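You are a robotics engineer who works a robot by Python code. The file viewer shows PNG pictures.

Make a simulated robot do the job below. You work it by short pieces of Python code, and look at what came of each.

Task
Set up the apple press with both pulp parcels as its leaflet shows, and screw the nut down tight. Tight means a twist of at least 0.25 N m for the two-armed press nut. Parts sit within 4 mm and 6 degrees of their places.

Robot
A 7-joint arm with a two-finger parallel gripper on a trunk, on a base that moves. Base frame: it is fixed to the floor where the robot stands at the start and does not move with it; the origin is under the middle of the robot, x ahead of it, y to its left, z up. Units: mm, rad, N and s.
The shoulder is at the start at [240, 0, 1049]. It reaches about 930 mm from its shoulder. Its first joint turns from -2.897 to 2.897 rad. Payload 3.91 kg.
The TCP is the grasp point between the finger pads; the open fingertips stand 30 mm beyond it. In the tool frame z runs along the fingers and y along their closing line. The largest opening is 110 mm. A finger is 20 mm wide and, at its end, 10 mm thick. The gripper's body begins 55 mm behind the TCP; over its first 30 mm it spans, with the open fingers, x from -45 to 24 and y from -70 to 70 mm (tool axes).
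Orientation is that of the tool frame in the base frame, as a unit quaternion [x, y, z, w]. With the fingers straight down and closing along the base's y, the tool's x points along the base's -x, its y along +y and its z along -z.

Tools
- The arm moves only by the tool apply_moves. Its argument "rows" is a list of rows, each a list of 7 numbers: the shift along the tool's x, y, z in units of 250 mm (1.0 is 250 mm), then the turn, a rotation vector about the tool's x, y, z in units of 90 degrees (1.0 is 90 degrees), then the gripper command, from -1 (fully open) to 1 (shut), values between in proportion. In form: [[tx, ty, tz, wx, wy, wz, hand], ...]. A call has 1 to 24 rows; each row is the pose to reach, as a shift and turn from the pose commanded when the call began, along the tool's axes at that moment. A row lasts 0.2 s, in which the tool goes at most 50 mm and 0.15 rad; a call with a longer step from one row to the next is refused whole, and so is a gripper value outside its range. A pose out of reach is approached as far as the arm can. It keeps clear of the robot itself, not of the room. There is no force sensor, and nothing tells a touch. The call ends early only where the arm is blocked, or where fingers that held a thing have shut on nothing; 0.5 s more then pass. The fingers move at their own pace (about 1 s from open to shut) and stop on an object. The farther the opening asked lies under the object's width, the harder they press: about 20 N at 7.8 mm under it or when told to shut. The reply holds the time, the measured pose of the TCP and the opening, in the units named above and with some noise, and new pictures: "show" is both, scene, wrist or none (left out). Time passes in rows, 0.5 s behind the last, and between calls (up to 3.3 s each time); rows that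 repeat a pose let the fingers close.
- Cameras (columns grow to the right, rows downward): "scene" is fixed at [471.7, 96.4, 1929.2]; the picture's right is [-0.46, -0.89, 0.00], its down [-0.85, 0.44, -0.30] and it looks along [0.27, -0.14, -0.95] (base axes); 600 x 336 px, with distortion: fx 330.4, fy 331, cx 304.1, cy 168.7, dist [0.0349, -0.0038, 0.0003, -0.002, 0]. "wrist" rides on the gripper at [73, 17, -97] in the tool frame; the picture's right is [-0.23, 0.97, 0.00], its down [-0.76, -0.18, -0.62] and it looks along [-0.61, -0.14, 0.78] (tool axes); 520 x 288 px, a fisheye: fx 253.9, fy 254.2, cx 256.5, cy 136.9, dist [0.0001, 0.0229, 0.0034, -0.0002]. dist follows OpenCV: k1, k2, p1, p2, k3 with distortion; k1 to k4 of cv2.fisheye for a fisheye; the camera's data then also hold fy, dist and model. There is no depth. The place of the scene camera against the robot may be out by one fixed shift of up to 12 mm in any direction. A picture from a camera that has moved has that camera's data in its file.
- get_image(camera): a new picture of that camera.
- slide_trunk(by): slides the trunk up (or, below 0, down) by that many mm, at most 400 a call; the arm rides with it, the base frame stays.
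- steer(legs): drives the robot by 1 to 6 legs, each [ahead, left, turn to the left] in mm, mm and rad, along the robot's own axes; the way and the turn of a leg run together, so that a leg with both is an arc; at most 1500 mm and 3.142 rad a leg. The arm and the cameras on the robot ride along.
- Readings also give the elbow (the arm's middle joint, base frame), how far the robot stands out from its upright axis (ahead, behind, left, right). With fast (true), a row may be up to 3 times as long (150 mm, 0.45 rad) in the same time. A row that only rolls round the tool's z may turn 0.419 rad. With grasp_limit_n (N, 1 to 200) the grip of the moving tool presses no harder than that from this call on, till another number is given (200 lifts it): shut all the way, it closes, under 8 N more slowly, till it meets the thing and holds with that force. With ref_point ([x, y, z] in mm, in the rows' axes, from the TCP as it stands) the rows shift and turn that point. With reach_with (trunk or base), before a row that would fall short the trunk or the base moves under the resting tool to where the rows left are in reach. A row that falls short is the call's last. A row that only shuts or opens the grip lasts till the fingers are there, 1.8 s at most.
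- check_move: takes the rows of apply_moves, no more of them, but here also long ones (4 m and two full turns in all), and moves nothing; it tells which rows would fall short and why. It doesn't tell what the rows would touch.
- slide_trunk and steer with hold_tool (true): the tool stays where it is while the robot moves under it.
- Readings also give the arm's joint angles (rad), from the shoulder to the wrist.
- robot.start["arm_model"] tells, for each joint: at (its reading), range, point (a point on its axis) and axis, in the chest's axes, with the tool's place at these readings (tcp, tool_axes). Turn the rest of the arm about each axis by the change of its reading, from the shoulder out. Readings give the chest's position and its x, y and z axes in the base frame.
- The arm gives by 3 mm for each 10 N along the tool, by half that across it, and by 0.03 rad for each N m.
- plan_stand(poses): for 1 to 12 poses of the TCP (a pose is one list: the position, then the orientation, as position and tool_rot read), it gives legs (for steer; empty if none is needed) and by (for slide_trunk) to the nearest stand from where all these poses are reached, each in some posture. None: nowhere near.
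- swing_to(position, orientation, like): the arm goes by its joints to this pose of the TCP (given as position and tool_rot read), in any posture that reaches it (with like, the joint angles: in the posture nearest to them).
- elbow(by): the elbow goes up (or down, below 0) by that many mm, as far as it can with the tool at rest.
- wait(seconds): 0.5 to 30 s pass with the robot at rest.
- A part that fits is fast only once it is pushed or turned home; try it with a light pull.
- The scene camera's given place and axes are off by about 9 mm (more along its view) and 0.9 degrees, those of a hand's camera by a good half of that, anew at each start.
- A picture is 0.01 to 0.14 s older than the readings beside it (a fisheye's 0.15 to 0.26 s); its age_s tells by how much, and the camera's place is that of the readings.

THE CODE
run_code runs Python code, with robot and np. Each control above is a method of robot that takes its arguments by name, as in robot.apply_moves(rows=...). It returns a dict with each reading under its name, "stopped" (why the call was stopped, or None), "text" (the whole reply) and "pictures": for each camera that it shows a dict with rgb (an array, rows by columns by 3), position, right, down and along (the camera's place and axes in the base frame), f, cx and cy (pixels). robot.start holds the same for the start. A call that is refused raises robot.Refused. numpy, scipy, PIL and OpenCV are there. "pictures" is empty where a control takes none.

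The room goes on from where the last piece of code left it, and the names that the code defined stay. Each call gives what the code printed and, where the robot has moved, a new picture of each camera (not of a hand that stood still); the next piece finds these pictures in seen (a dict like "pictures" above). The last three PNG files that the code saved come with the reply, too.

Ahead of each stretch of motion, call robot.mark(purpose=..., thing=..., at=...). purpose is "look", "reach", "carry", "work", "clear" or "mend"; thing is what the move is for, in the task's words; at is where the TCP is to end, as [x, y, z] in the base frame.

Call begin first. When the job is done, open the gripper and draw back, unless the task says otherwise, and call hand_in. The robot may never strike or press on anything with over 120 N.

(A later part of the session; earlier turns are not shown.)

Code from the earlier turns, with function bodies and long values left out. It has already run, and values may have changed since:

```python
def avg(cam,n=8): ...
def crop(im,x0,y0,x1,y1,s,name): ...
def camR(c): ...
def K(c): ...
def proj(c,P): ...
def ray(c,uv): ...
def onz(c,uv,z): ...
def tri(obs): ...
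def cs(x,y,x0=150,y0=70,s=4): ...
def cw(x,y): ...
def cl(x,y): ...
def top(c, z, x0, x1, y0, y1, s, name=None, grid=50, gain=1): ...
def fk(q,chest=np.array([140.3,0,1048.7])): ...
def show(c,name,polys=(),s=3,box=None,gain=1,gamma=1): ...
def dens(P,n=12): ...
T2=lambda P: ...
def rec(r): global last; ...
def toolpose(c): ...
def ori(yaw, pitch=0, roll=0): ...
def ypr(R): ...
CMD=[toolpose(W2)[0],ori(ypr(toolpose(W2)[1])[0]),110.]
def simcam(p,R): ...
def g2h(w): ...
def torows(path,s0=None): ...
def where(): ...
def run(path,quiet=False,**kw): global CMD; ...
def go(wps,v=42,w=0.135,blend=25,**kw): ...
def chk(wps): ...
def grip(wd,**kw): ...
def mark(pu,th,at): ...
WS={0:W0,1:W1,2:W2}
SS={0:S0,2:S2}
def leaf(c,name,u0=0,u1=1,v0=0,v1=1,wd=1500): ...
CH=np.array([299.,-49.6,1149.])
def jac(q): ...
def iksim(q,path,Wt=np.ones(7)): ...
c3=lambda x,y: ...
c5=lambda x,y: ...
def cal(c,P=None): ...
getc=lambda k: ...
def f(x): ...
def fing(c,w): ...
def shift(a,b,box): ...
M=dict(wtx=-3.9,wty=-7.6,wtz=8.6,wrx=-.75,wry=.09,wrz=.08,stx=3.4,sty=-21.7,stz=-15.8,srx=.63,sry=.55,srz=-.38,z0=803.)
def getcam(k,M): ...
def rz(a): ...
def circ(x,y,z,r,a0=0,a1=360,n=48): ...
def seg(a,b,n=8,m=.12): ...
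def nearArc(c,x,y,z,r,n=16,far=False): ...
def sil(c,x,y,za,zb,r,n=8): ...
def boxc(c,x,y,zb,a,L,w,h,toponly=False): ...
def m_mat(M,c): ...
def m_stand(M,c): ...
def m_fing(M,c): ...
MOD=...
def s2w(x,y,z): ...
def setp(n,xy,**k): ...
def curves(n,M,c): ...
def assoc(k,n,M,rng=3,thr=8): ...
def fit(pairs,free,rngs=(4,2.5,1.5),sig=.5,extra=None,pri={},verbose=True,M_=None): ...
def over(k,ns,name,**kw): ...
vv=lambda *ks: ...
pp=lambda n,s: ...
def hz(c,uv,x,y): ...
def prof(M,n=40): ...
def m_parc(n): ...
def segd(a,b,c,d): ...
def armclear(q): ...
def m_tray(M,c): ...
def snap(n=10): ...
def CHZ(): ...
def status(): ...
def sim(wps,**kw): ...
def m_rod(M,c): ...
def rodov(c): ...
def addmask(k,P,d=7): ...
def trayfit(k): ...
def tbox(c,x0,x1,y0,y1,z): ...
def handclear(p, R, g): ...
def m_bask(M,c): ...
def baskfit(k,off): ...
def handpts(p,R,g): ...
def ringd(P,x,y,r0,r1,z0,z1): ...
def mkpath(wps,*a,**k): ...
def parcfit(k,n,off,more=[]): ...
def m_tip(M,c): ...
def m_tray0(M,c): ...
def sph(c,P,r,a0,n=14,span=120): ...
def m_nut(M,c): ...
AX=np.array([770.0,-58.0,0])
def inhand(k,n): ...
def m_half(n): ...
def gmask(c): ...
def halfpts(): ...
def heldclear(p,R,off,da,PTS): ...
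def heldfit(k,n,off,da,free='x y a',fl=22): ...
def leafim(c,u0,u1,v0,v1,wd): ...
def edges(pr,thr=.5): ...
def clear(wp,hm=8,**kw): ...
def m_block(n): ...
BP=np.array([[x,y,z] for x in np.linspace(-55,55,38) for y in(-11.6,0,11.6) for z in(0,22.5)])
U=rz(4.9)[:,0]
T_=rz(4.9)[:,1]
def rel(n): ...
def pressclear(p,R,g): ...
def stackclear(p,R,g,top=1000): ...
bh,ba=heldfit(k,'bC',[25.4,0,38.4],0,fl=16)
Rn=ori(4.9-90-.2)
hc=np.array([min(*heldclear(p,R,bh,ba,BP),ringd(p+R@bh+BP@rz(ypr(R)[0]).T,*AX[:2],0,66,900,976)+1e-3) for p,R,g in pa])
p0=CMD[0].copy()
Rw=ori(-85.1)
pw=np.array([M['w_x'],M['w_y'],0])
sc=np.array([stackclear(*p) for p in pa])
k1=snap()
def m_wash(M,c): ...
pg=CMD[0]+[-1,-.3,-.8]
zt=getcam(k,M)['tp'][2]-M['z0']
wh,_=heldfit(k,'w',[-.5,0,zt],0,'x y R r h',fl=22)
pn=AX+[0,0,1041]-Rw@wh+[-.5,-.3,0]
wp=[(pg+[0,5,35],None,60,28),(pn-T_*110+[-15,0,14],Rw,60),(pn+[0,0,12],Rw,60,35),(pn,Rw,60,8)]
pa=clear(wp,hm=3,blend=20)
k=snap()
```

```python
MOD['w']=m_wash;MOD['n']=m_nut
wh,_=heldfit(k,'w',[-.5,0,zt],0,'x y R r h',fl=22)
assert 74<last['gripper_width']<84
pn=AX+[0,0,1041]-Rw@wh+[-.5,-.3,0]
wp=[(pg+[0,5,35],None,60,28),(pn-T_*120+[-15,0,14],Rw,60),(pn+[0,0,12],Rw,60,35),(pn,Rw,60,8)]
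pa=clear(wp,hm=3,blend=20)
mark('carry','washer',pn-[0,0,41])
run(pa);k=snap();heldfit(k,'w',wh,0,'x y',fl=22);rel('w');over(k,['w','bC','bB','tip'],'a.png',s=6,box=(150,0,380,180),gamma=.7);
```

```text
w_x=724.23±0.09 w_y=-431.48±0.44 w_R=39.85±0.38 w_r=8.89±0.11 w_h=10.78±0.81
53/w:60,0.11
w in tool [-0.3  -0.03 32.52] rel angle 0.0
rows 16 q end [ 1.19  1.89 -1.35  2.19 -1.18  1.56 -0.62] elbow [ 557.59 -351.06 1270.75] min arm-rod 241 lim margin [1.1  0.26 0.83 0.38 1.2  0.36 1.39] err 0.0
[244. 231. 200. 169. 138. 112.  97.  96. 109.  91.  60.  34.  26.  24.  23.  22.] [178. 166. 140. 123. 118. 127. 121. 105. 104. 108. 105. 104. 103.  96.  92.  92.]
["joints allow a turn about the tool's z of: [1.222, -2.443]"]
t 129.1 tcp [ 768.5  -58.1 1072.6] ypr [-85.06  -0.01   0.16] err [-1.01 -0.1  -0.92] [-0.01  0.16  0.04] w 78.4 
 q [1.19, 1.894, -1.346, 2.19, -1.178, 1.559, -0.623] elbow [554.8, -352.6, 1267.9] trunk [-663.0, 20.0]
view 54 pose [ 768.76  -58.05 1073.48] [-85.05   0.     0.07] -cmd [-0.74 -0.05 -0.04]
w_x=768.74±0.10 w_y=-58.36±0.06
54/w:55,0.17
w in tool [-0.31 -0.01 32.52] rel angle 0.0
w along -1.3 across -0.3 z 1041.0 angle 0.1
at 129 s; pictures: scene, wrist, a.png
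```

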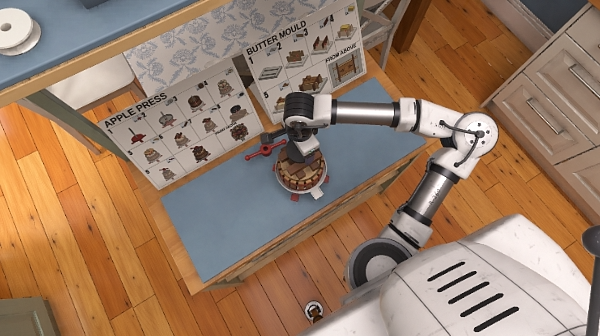

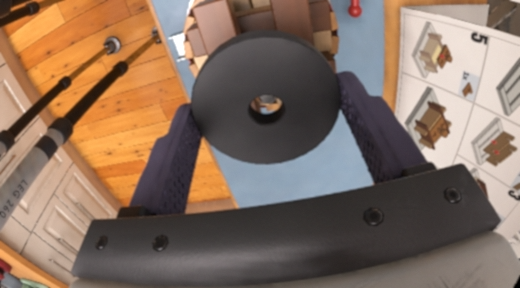

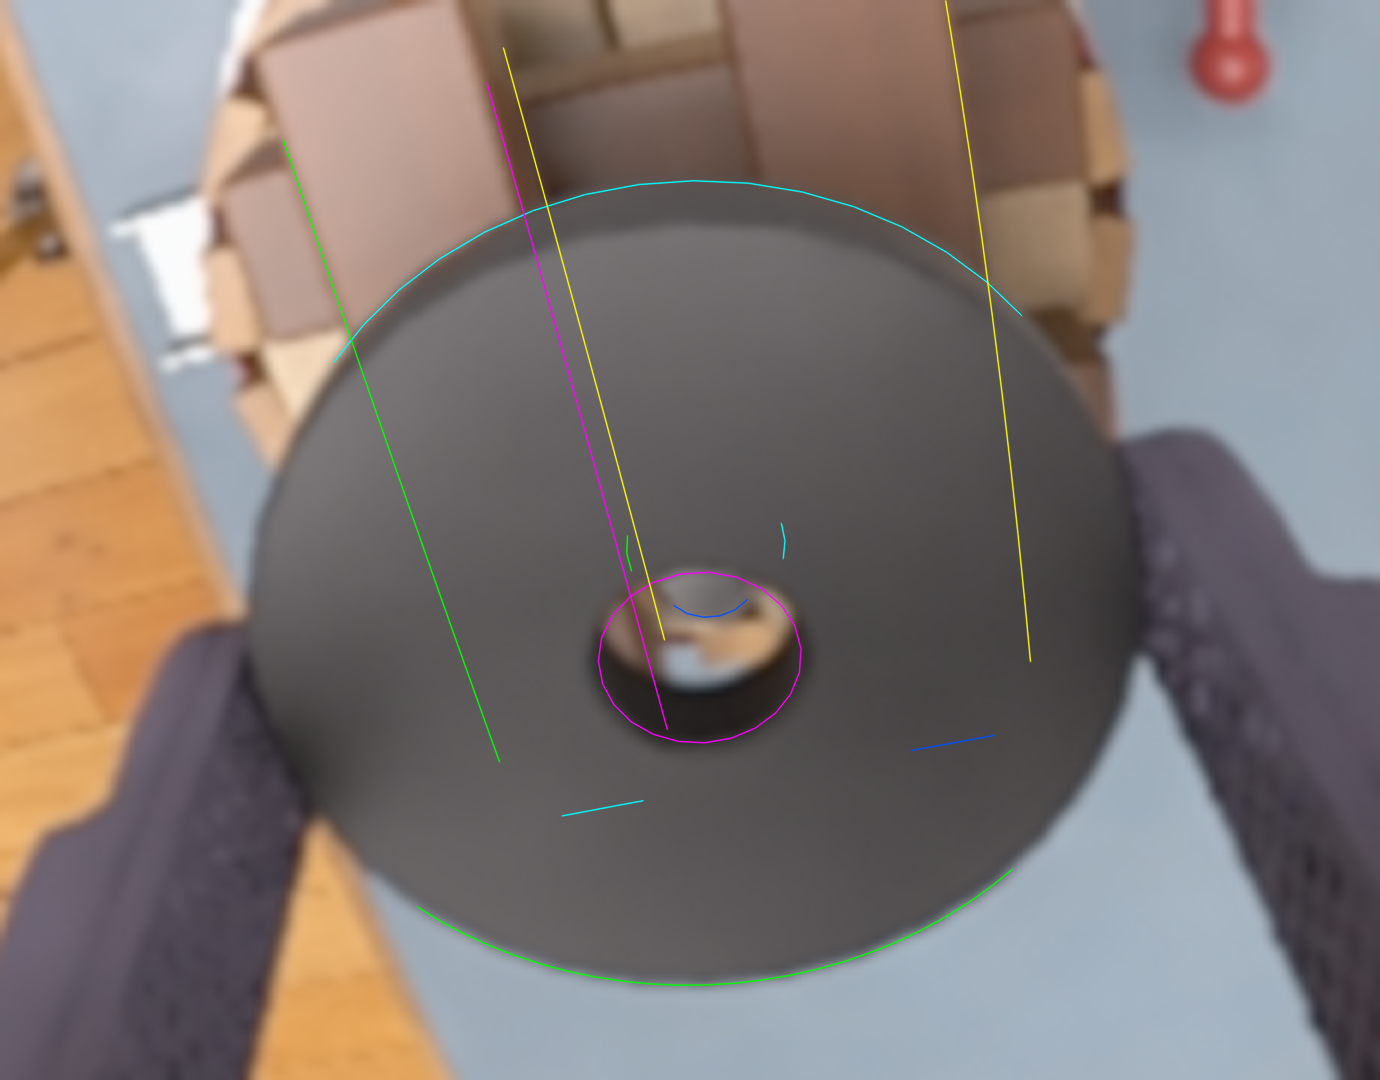

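```python
pe=CMD[0]+[.9,.2,0];pe[2]=1031.8
go([(pe+[0,0,37],None,60,4),(pe+[0,0,26],None,60,7),(pe+[0,0,5],None,60,12),(pe,None,60,6)],blend=2);k=snap()
addmask(k,np.r_[circ(*AX[:2],1010,8),circ(*AX[:2],1037,8)],3)
heldfit(k,'w',wh,0,'x y',fl=22);rel('w');over(k,['w','bC','bB','tip'],'a.png',s=6,box=(150,0,380,180),gamma=.7);
```

```text
["joints allow a turn about the tool's z of: [1.92, -2.443]"]
t 130.8 tcp [ 770.2  -57.3 1033.1] ypr [-85.06  -0.09   0.24] err [-0.21  0.5   1.3 ] [0.07 0.25 0.04] w 78.4 
 q [1.178, 1.852, -1.438, 2.225, -1.265, 1.501, -0.604] elbow [563.3, -352.7, 1253.2] trunk [-663.0, 20.0]
view 55 pose [ 770.42  -57.1  1033.36] [-84.99  -0.12   0.14] -cmd [0.01 0.7  1.56]
w_x=770.45±0.12 w_y=-57.30±0.07
55/w:40,0.13
w in tool [-0.27  0.09 32.52] rel angle 0.0
w along 0.5 across 0.7 z 1000.8 angle 0.1
at 131 s; pictures: scene, wrist, a.png
```

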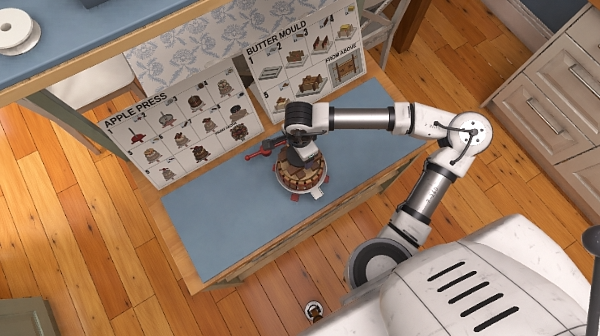

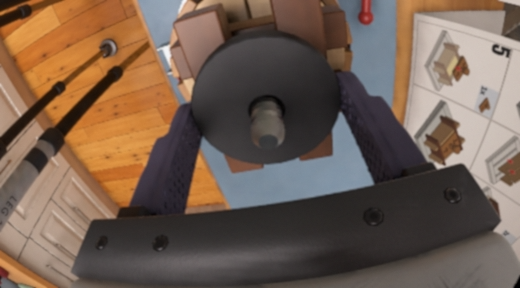

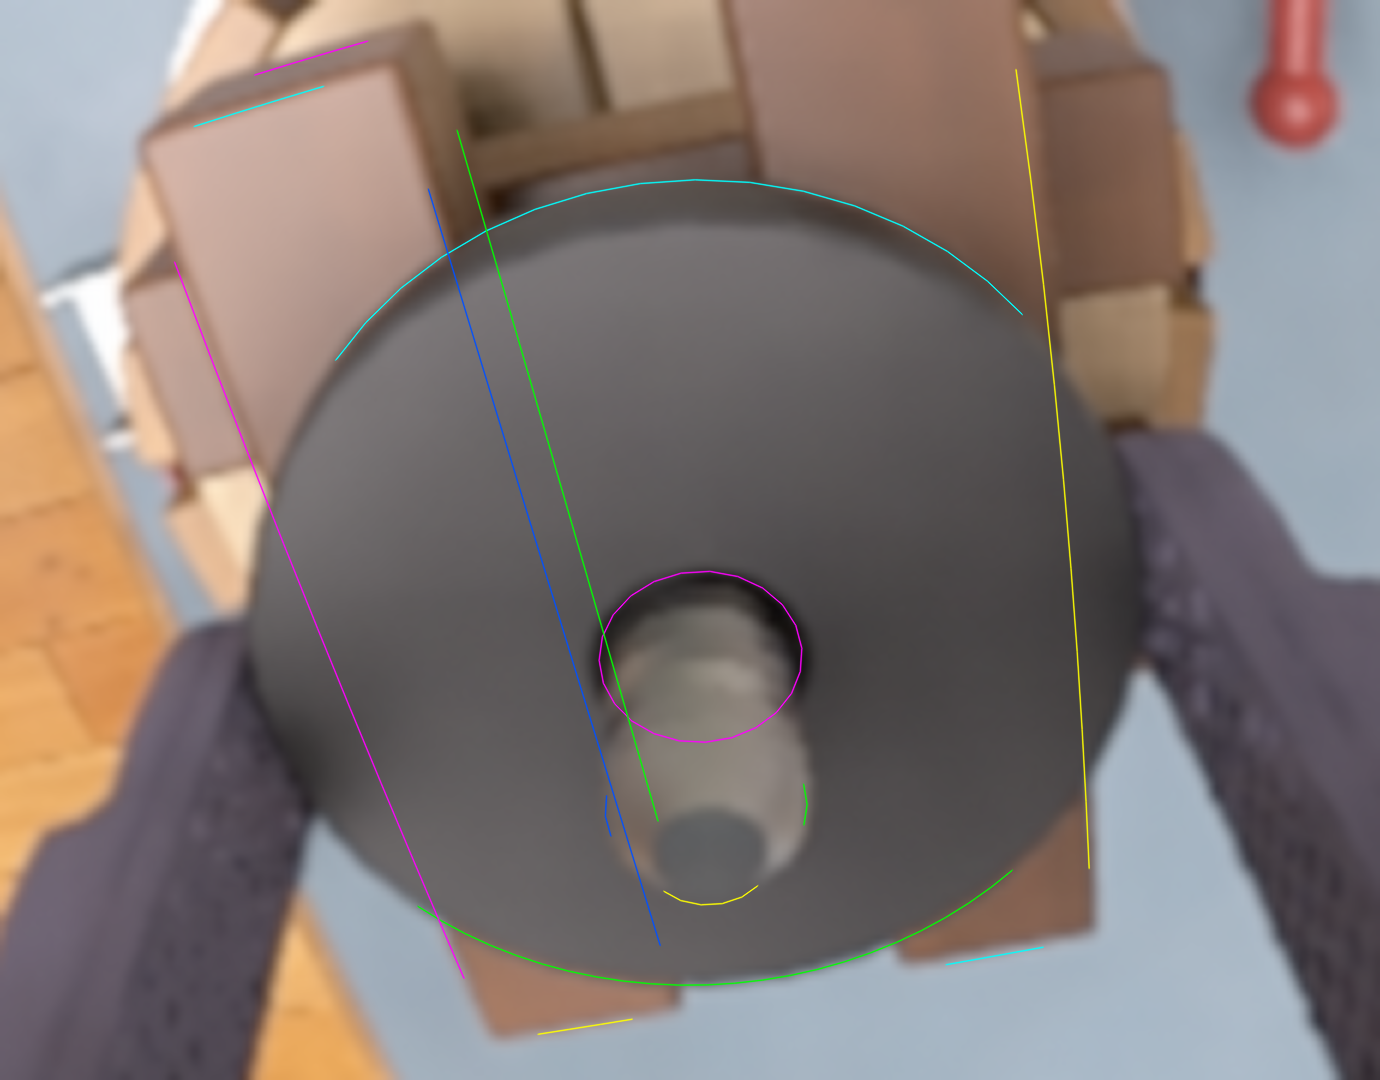

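```python
p0=CMD[0]+[0,0,1]
mark('clear','washer',p0+[0,0,55])
run([(p0,Rw,90),(p0,Rw,90)],quiet=True);print(last['gripper_width']);assert last['gripper_width']>86
Rn=ori(M['n_a']-150);pn=np.array([M['n_x'],M['n_y'],0])
wp=[(p0+[0,0,22],None,90,25),(p0+[20,40,50],ori(-80),80),(pn+[5,3,1030],Rn,56),(pn+[0,0,880],Rn,56),(pn+[0,0,845],Rn,56,26)]
pa=clear(wp,hm=5,blend=20,eout=(.5,.12,.01));sc=np.array([stackclear(*p) for p in pa]);print(np.round(sc));assert sc[2:].min()>10
mark('reach','press nut',pn+[0,0,845])
run(pa,quiet=True);k1=snap()
fit({k1:['n']},pp('n','x y a'),rngs=(6,4,2,1.5));o,da=inhand(k1,'n')
over(k1,['n','mat'],'a.png');status();over('S%d'%k1,['bD','bA','bB','bC','w'],'b.png',s=10,box=(260,125,345,210));
```

```text
["joints allow a turn about the tool's z of: [1.92, -2.443]"]
89.3
rows 13 q end [ 0.74  1.57 -1.82  1.75 -1.62  1.32 -1.05] elbow [ 688.23 -266.65 1139.64] min arm-rod 86 lim margin [1.68 0.27 0.74 0.35 1.24 0.44 1.92] err 0.0
[36. 22. 19. 39. 75. 93. 87. 85. 84. 83. 83. 83. 83.] [66. 89. 93. 76. 61. 54. 38. 32. 18. 17. 17. 17. 17.]
[18. 41. 45. 28. 24. 45. 40. 27. 26. 25. 25. 25. 25.]
["joints allow a turn about the tool's z of: [4.014, -1.92]"]
view 56 pose [901.13  12.98 843.96] [-61.24   0.09   0.14] -cmd [ 0.58  0.78 -1.04]
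n_x=900.38±0.09 n_y=12.59±0.10 n_a=88.54±0.15
56/n:43,0.47
n in tool [ 0.07 -0.76 32.98] rel angle 149.78
t 134.8 tcp [900.8  13.6 844.8] ypr [-61.18   0.06   0.1 ] err [ 0.25  1.4  -0.2 ] [-0.1   0.06  0.2 ] w 56.4 
 q [0.735, 1.574, -1.826, 1.751, -1.614, 1.323, -1.051] elbow [691.0, -266.2, 1141.0] trunk [-663.0, 20.0]
at 135 s; pictures: scene, wrist, a.png, b.png
```

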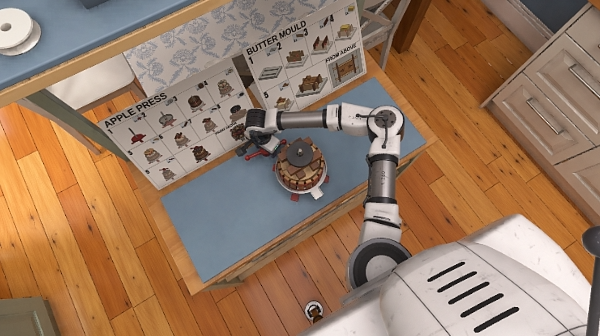

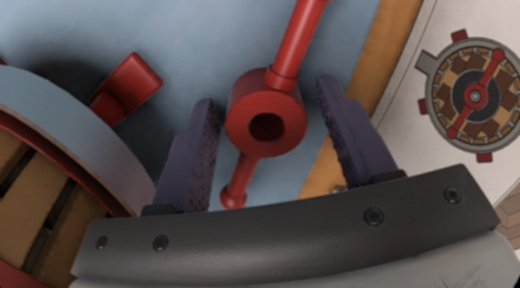

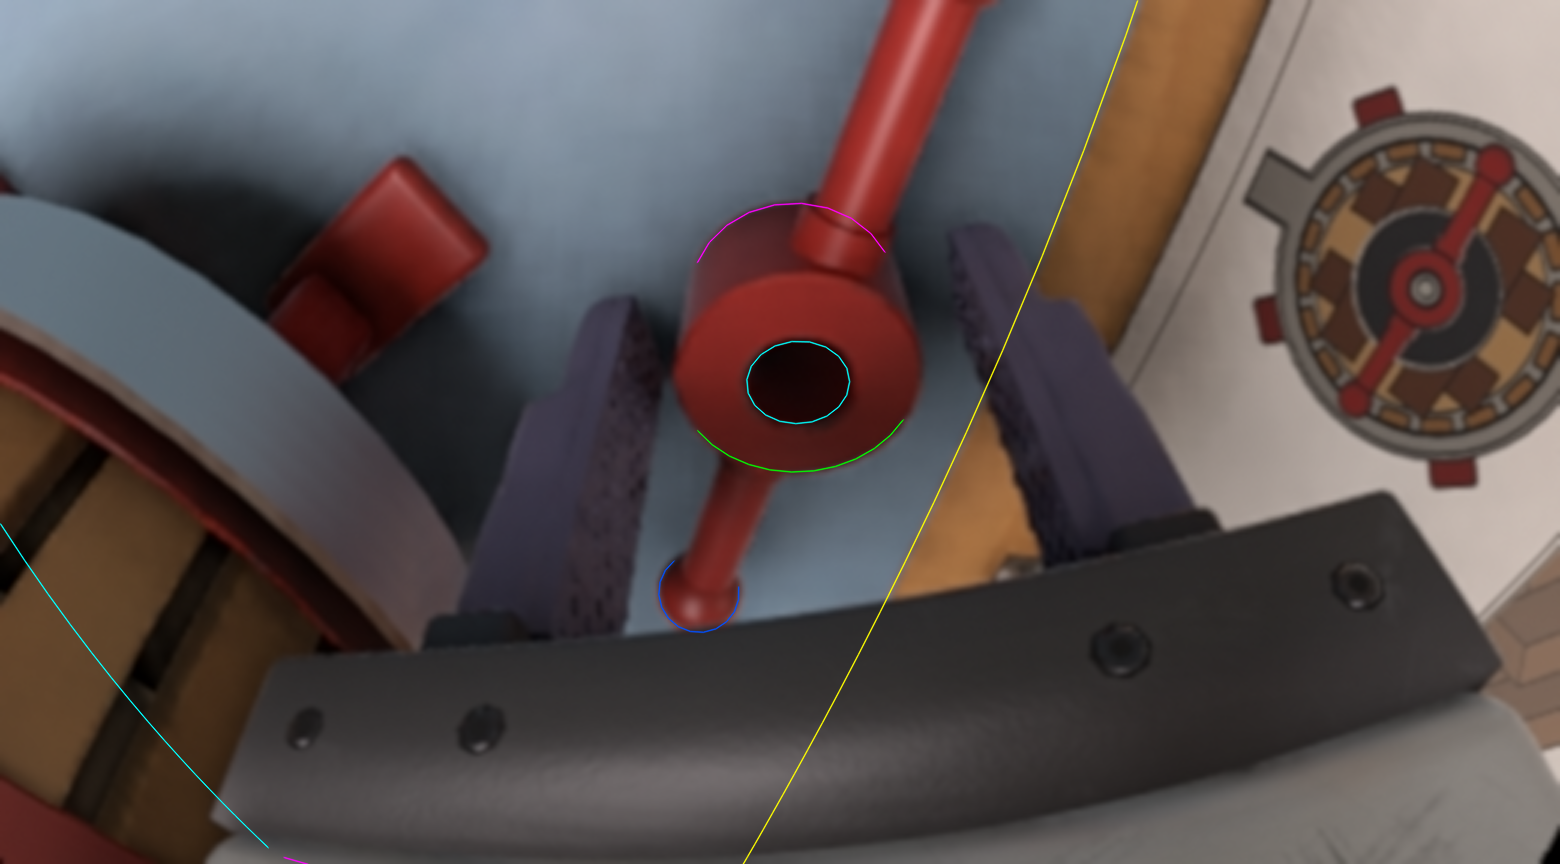

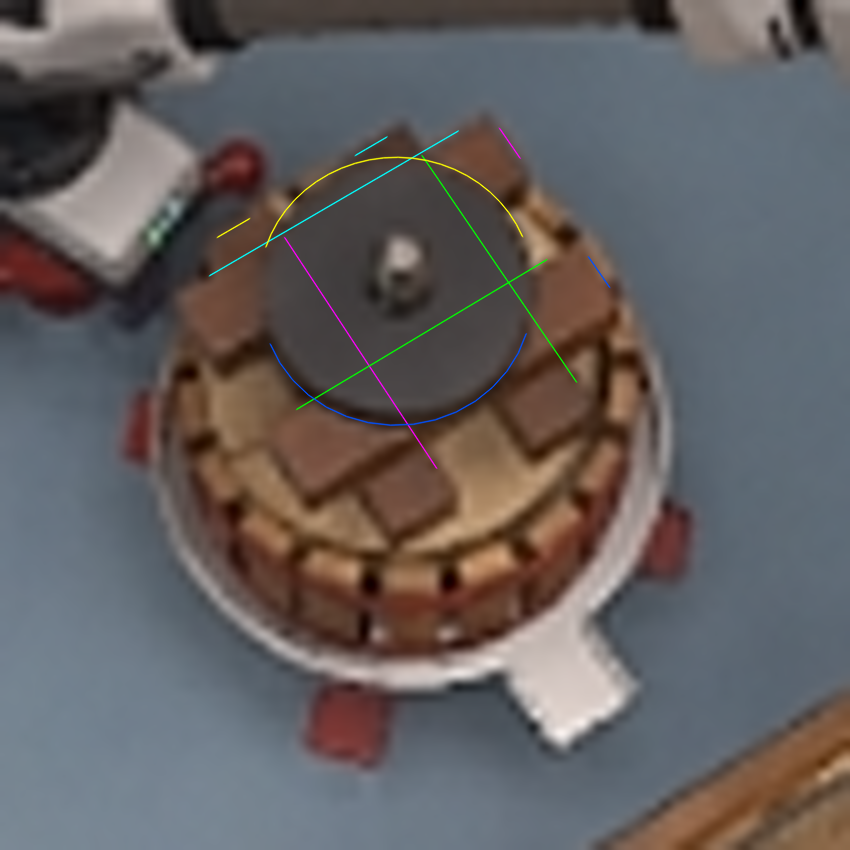

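```python
grip(20,quiet=True);print(last['gripper_width']);k=snap()
zt=getcam(k,M)['tp'][2]-M['z0']
nh,na=heldfit(k,'n',[0,0,zt],150,'x y a R r h',fl=8)
assert 35<last['gripper_width']<43
p0=CMD[0].copy();Y0=42;Rs=ori(Y0);ps=AX+[0,0,1042]-Rs@nh
wp=[(p0+[4,2,60],None,20,32),(p0+[4,2,150],ori(-55),20),(p0+[-10,-5,240],ori(-20),20),(ps+[0,0,12],Rs,20),(ps,Rs,20,8)]
pa=clear(wp,hm=5,blend=20,w=.145)
NP=np.array([[x,y,z] for x in np.linspace(-80,80,41) for y in(-9,9) for z in(7,27)]+list(circ(0,0,0,19.5)))
hc=np.array([min(*heldclear(p,R,nh,na,NP),ringd(p+R@nh+NP@rz(ypr(R)[0]+na).T,*AX[:2],0,66,900,1011)) for p,R,g in pa]);print(np.round(hc));assert hc[:-3].min()>9
mark('carry','press nut',ps-[0,0,12])
run(pa);k=snap();heldfit(k,'n',nh,na,'x y a',fl=8);rel('n');over(k,['n','w','bC','bB','tip'],'a.png',s=6,box=(150,0,380,220),gamma=.7);
```

```text
["joints allow a turn about the tool's z of: [4.014, -1.92]"]
38.2
view 57 pose [901.14  12.92 844.4 ] [-61.3    0.07  -0.01] -cmd [ 0.59  0.72 -0.6 ]
n_x=901.36±0.13 n_y=12.62±0.30 n_a=88.68±0.24 n_R=19.50±0.21 n_r=8.64±0.08 n_h=27.10±0.50
57/n:39,0.14
n in tool [-0.33  0.04 33.42] rel angle 149.98
rows 19 q end [ 1.13  1.68 -1.24  2.19 -1.29  1.77 -2.77] elbow [ 582.7  -357.16 1199.08] min arm-rod 96 lim margin [1.74 0.34 0.77 0.38 1.28 0.23 0.23] err 0.0
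[ 85.  87.  88.  87.  86.  88.  97. 109. 102.  87.  71.  56.  42.  28.  17.  14.   9.   6.   6.] [ 19.  21.  41.  56.  61.  69.  82.  99. 107. 105. 104. 104. 104. 105. 105. 104.  98.  94.  93.]
[34. 36. 53. 57. 65. 62. 58. 60. 59. 49. 42. 42. 31. 19. 16. 16. 15. 12. 11.]
["joints allow a turn about the tool's z of: [2.967, -0.175]"]
t 139.9 tcp [ 770.   -57.3 1075.2] ypr [42.09 -0.15  0.07] err [ 0.21  0.95 -0.22] [-0.15  0.07  0.09] w 37.8 
 q [1.119, 1.681, -1.239, 2.183, -1.286, 1.777, -2.763] elbow [585.0, -355.7, 1197.8] trunk [-663.0, 20.0]
view 58 pose [ 770.55  -57.25 1075.89] [42.02 -0.15  0.11] -cmd [0.76 1.01 0.47]
n_x=770.83±0.11 n_y=-57.19±0.08 n_a=193.44±0.31
58/n:36,0.35
n in tool [-0.33 -0.08 33.42] rel angle 151.42
n along 0.9 across 0.7 z 1042.5 angle 8.5
at 140 s; pictures: scene, wrist, a.png
```

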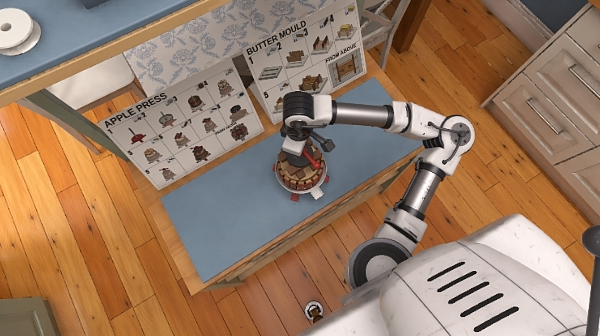

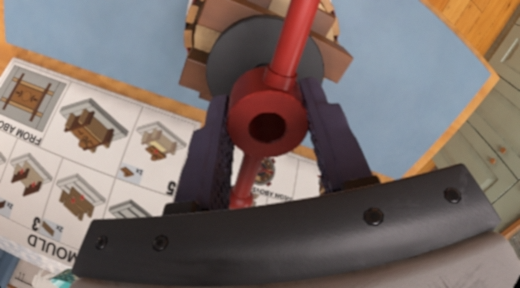

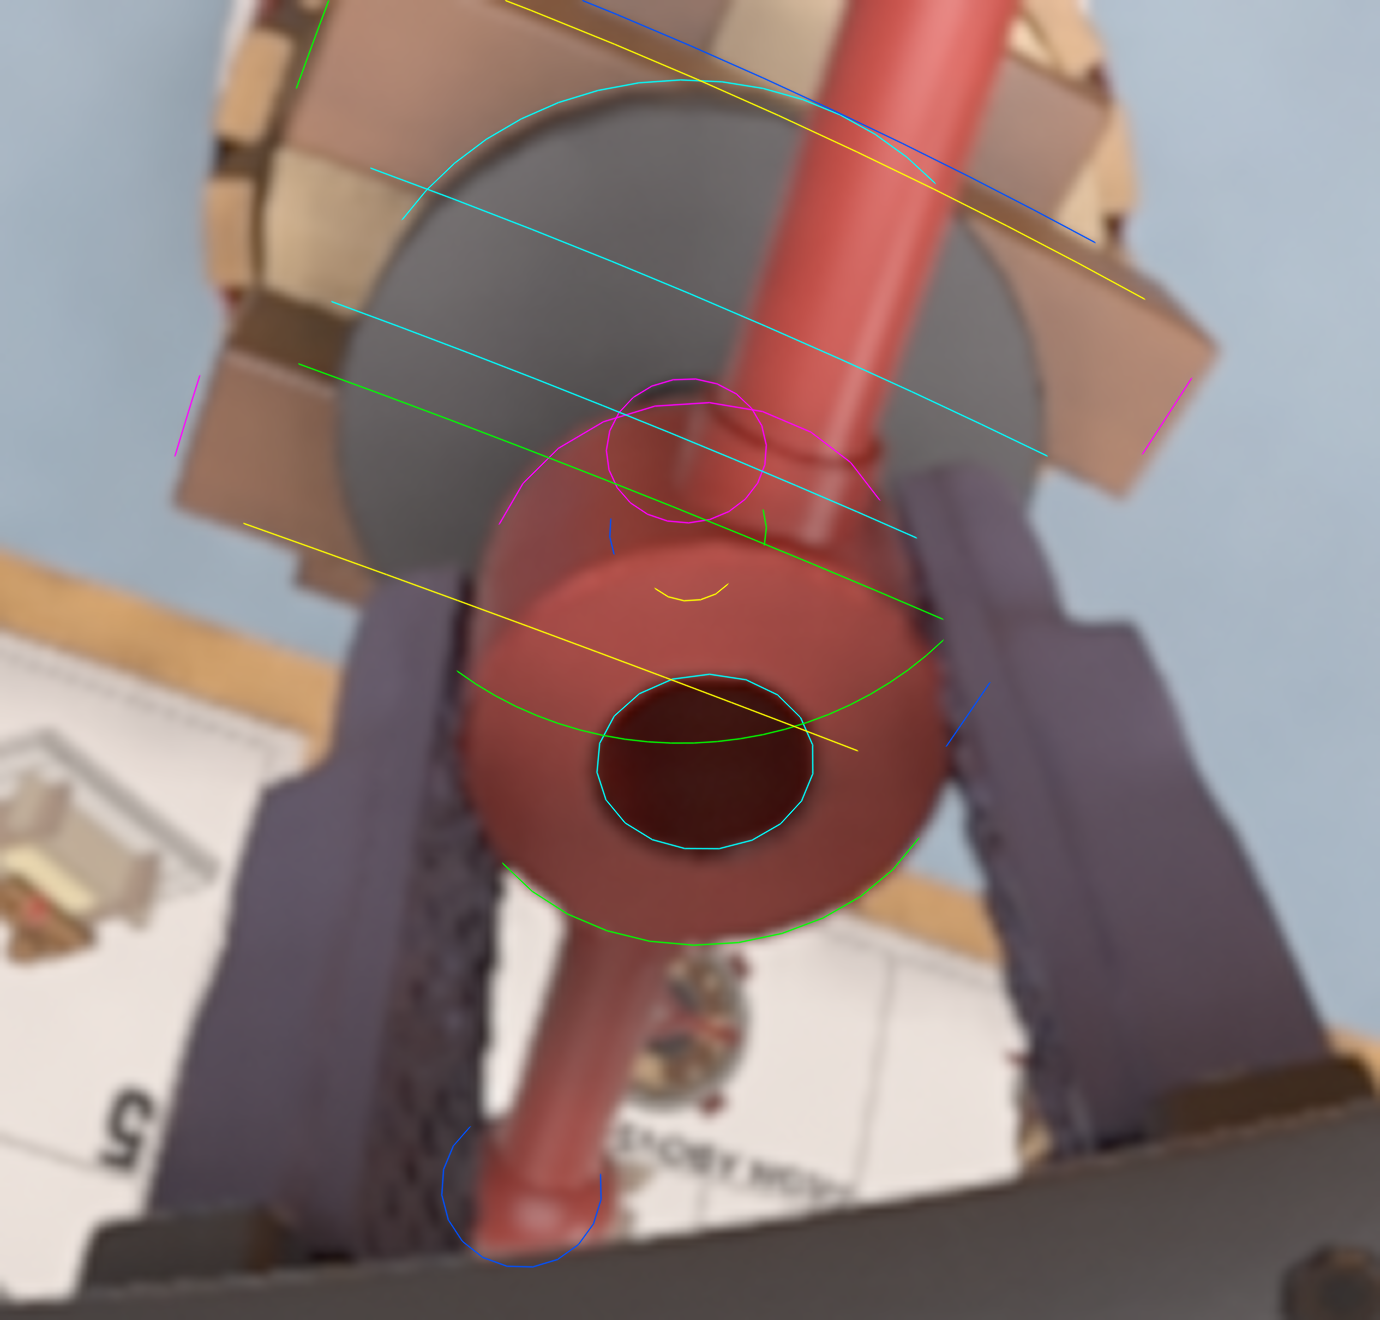

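```python
pc=CMD[0]+[-.4,-.4,0]
def nutz(): return np.mean([last['position'][2],where()[0][2],fk(last['joint angles'],CH+[0,0,CHZ()])[0][2]])-nh[2]
go([([pc[0],pc[1],1028.5+nh[2]],None,20,5)]);print('nut bottom',nutz(),'cmd',CMD[0][2]-nh[2])
k=snap();print(shift(WS[58]['rgbf'],WS[k]['rgbf'],(240,100,295,150)))
```

```text
["joints allow a turn about the tool's z of: [3.316, -0.175]"]
t 141.1 tcp [ 770.3  -57.7 1066.1] ypr [41.84 -0.   -0.  ] err [0.91 0.95 4.18] [ 0.    0.   -0.16] w 36.9 
 q [1.126, 1.667, -1.258, 2.194, -1.306, 1.765, -2.759] elbow [585.1, -357.7, 1191.8] trunk [-663.0, 20.0]
nut bottom 1033.0770878253445 cmd 1028.5
view 59 pose [ 771.03  -57.65 1066.5 ] [41.76  0.02 -0.03] -cmd [1.64 1.   4.58]
(array([ 0.14, -0.67], dtype=float32), 0.997)
at 141 s; pictures: scene, wrist
```

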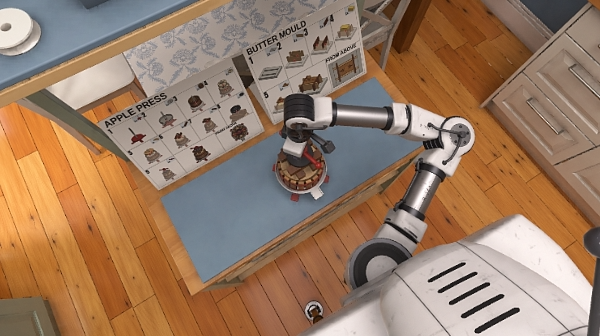

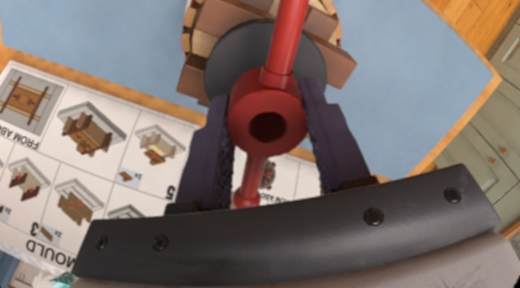

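```python
def spinrows(deg,dz=0,step=20,g=None,ein=(.5,),eout=(.4,.08)):
    n=max(0,int(np.ceil(abs(deg)/step-sum(ein)-sum(eout))));s=np.cumsum(list(ein)+[1]*n+list(eout));s=s/s[-1];g=CMD[2] if g is None else g
    return [[0,0,float(dz*t/250),0,0,float(deg*t/90),g2h(g)] for t in s]
def spin(deg,dz=0,quiet=False,**kw):
    global CMD
    r=rec(robot.apply_moves(rows=spinrows(deg,dz,**kw)))
    CMD=[CMD[0]+CMD[1][:,2]*dz,CMD[1]@rz(deg),kw.get('g') or CMD[2]]
    extra=[l for l in r['text'].split('\n') if l.split(':')[0] not in robot.start];print(extra,r['stopped'])
    if not quiet: status()
    return not r['stopped']
for d in(180,250,320): print(d,robot.check_move(rows=spinrows(d))['text'])
heldfit(k,'n',nh,na+8,'x y a',fl=8);over(k,['n','w'],'a.png',s=4,box=(150,0,380,220),gamma=.7);crop(SS[k]['rgbf'],260,80,400,200,8,'b.png')
```

```text
180 every row is in reach
250 every row is in reach
320 every row is in reach
n_x=770.97±0.11 n_y=-57.70±0.08 n_a=199.23±0.31
59/n:35,0.34
n in tool [ 0.09 -0.01 33.42] rel angle 157.48
at 141 s; pictures: scene, wrist, a.png, b.png
```

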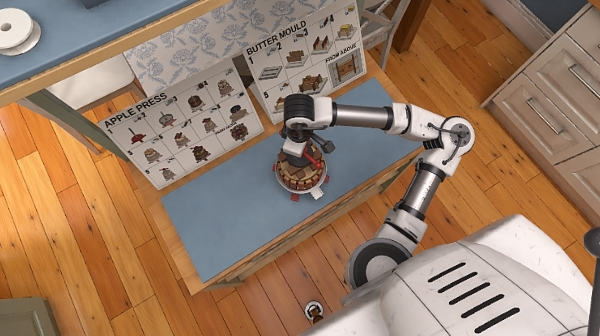

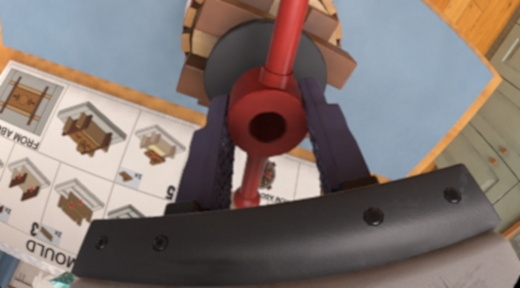

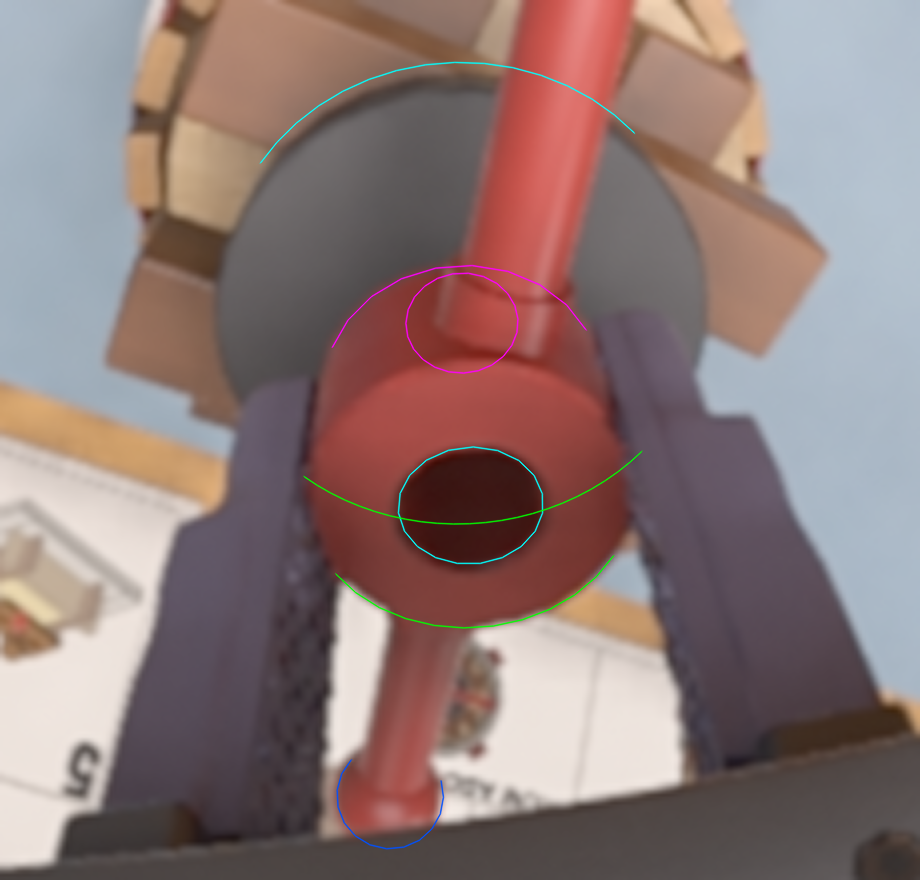

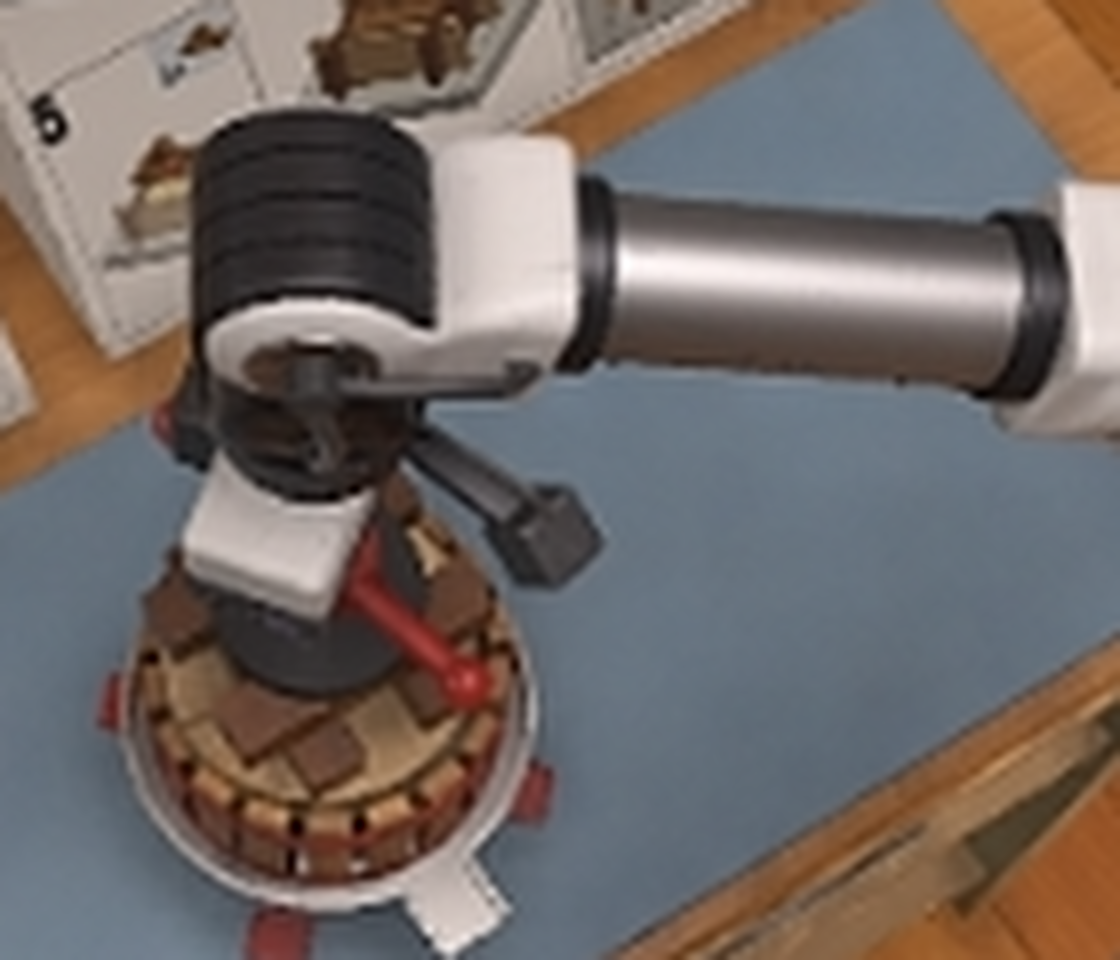

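```python
mark('work','press nut',AX+[0,0,1044])
TOT=0
ok=spin(150,step=16);TOT+=150;print('nut bottom',nutz(),'cmd',CMD[0][2]-nh[2])
k=snap();heldfit(k,'n',nh,157.5,'x y a',fl=8);print(shift(WS[59]['rgbf'],WS[k]['rgbf'],(240,100,295,150)))
over('S%d'%k,['bask','stand','bA','bB','bC','bD'],'b.png',s=10,box=(260,125,345,210));
```

```text
["joints allow a turn about the tool's z of: [1.571, -2.793]"] None
t 143.9 tcp [ 770.1  -58.5 1064.2] ypr [-107.82    0.16   -0.03] err [0.71 0.15 2.28] [-0.16  0.03  0.18] w 36.9 
 q [1.182, 1.864, -1.358, 2.197, -1.21, 1.569, -0.211] elbow [563.1, -350.8, 1258.2] trunk [-663.0, 20.0]
nut bottom 1031.0198040537375 cmd 1028.5
view 60 pose [ 770.25  -58.7  1064.44] [-107.91    0.17   -0.02] -cmd [ 0.87 -0.05  2.52]
n_x=770.25±0.09 n_y=-58.90±0.07 n_a=49.70±0.31
60/n:39,0.30
n in tool [-0.09  0.05 33.42] rel angle 157.6
(array([ 0.91, -1.09], dtype=float32), 0.832)
at 144 s; pictures: scene, wrist, b.png
```

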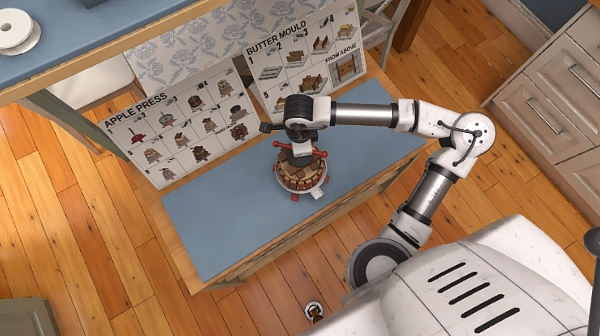

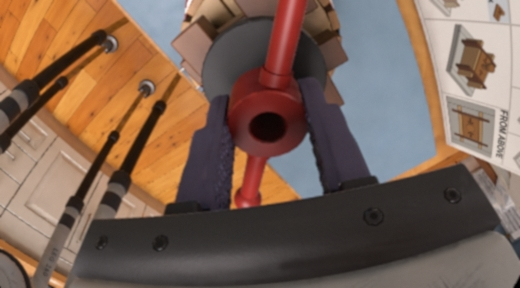

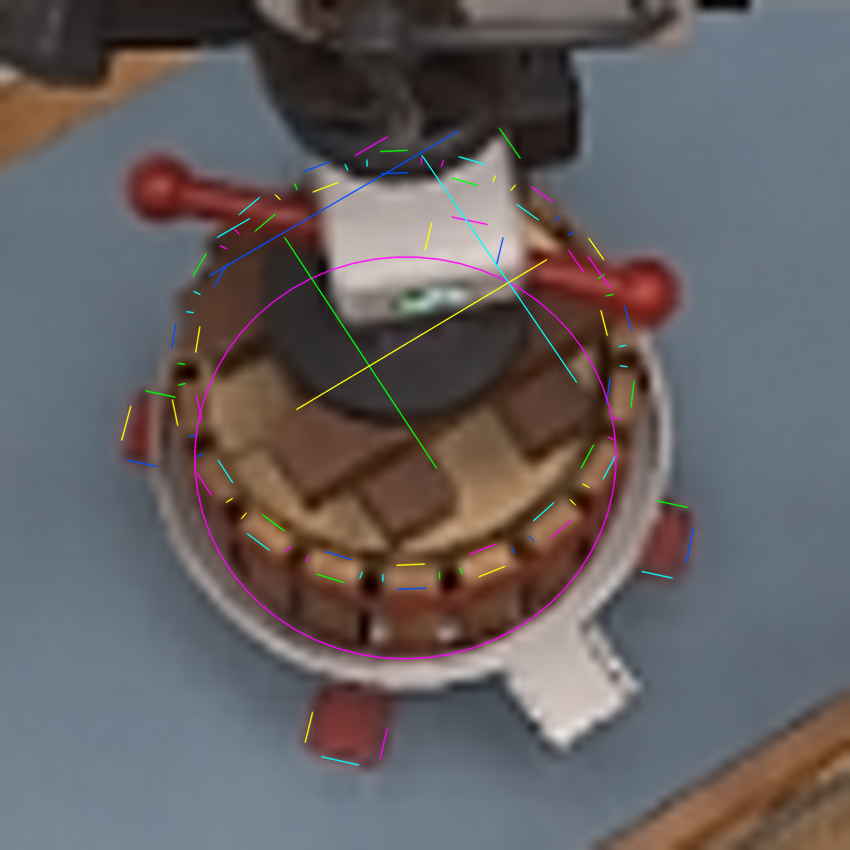

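```python
print(robot.check_move(rows=spinrows(165))['text'])
ok=spin(165,step=20);TOT+=165;z1=nutz();print('nut bottom',z1,'cmd',CMD[0][2]-nh[2])
k=snap();heldfit(k,'n',nh,157.5,'x y a',fl=8)
if ok:
    run([(CMD[0]*[1,1,0]+[0,0,z1+nh[2]+2.5],CMD[1],20)]*2);print('after pull: nut bottom',nutz(),'cmd',CMD[0][2]-nh[2])
    k2=snap();print(shift(WS[k]['rgbf'],WS[k2]['rgbf'],(240,100,295,150)))
```

```text
every row is in reach
["joints allow a turn about the tool's z of: [0.349, -5.76]"] None
t 146.3 tcp [ 769.4  -57.6 1064.3] ypr [87.08  0.16 -0.  ] err [0.01 1.05 2.38] [ 0.16 -0.    0.08] w 36.9 
 q [1.192, 1.901, -1.377, 2.201, -1.192, 1.525, 2.656] elbow [557.9, -348.8, 1269.0] trunk [-663.0, 20.0]
nut bottom 1030.0301946569602 cmd 1028.5
view 61 pose [ 769.55  -57.41 1063.45] [87.03  0.15  0.02] -cmd [0.16 1.24 1.53]
n_x=769.32±0.09 n_y=-57.24±0.08 n_a=244.50±0.30
61/n:37,0.27
n in tool [-0.07  0.25 33.42] rel angle 157.47
["joints allow a turn about the tool's z of: [0.349, -5.76]"]
t 146.7 tcp [ 769.4  -57.6 1064.3] ypr [87.08  0.16 -0.  ] err [ 0.01  1.05 -1.65] [ 0.16 -0.    0.08] w 36.9 
 q [1.194, 1.902, -1.375, 2.201, -1.19, 1.525, 2.656] elbow [557.0, -351.1, 1270.1] trunk [-663.0, 20.0]
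after pull: nut bottom 1030.2896846846202 cmd 1032.5301946569602
view 62 pose [ 769.51  -57.52 1063.71] [87.    0.16  0.02] -cmd [ 0.13  1.13 -2.24]
(array([0.16, 0.19], dtype=float32), 0.989)
at 147 s; pictures: scene, wrist
```

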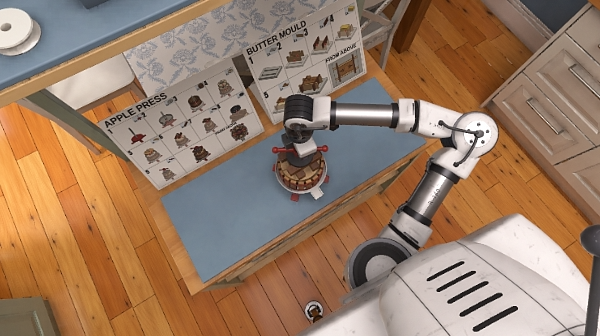

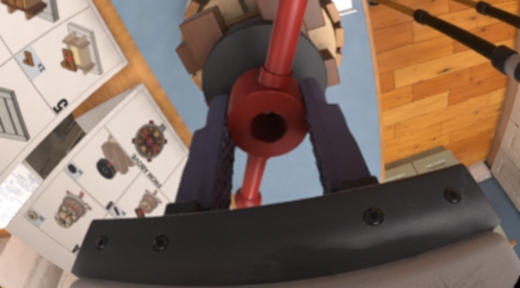

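```python
p0=CMD[0]*[1,1,0]+[0,0,1063.5];Rc=CMD[1]
run([(p0,Rc,20),(p0,Rc,52)],quiet=True);print(last['gripper_width'])
RC=44.;TH=244.5+60;YW=-273.
cp=lambda th,z:AX+rz(th)@[RC,0,0]+[0,0,z]
pa=[(p0+[0,0,14],Rc,52),(p0+[0,0,32],Rc,52),(AX+rz(TH)@[8,0,0]+[0,0,1100],ori(YW+3),52),(AX+rz(TH)@[28,0,0]+[0,0,1101],ori(YW+9),0),(cp(TH,1100),ori(YW+15),0),(cp(TH,1097),ori(YW+20),0)]
YW+=20
mark('work','press nut',cp(TH,1054))
run(pa);k=snap()
c=getcam(k,M);setp('n',AX[:2],z=1030-M['z0'],a=244.5);over(k,['n','w'],'a.png');over('S%d'%k,['n'],'b.png',s=10,box=(260,115,345,200));
```

```text
["joints allow a turn about the tool's z of: [0.349, -5.76]"]
52.2
["joints allow a turn about the tool's z of: [0.873, -5.236]"]
t 149.2 tcp [ 795.4  -93.6 1095.2] ypr [106.99  -0.18   0.14] err [ 0.48  0.66 -1.8 ] [-0.14 -0.18 -0.01] w 0.0 
 q [1.213, 1.859, -1.306, 2.077, -1.194, 1.655, 2.194] elbow [552.0, -357.6, 1260.9] trunk [-663.0, 20.0]
view 63 pose [ 794.95  -94.09 1096.36] [106.95  -0.2    0.07] -cmd [ 0.03  0.17 -0.64]
at 149 s; pictures: scene, wrist, a.png, b.png
```

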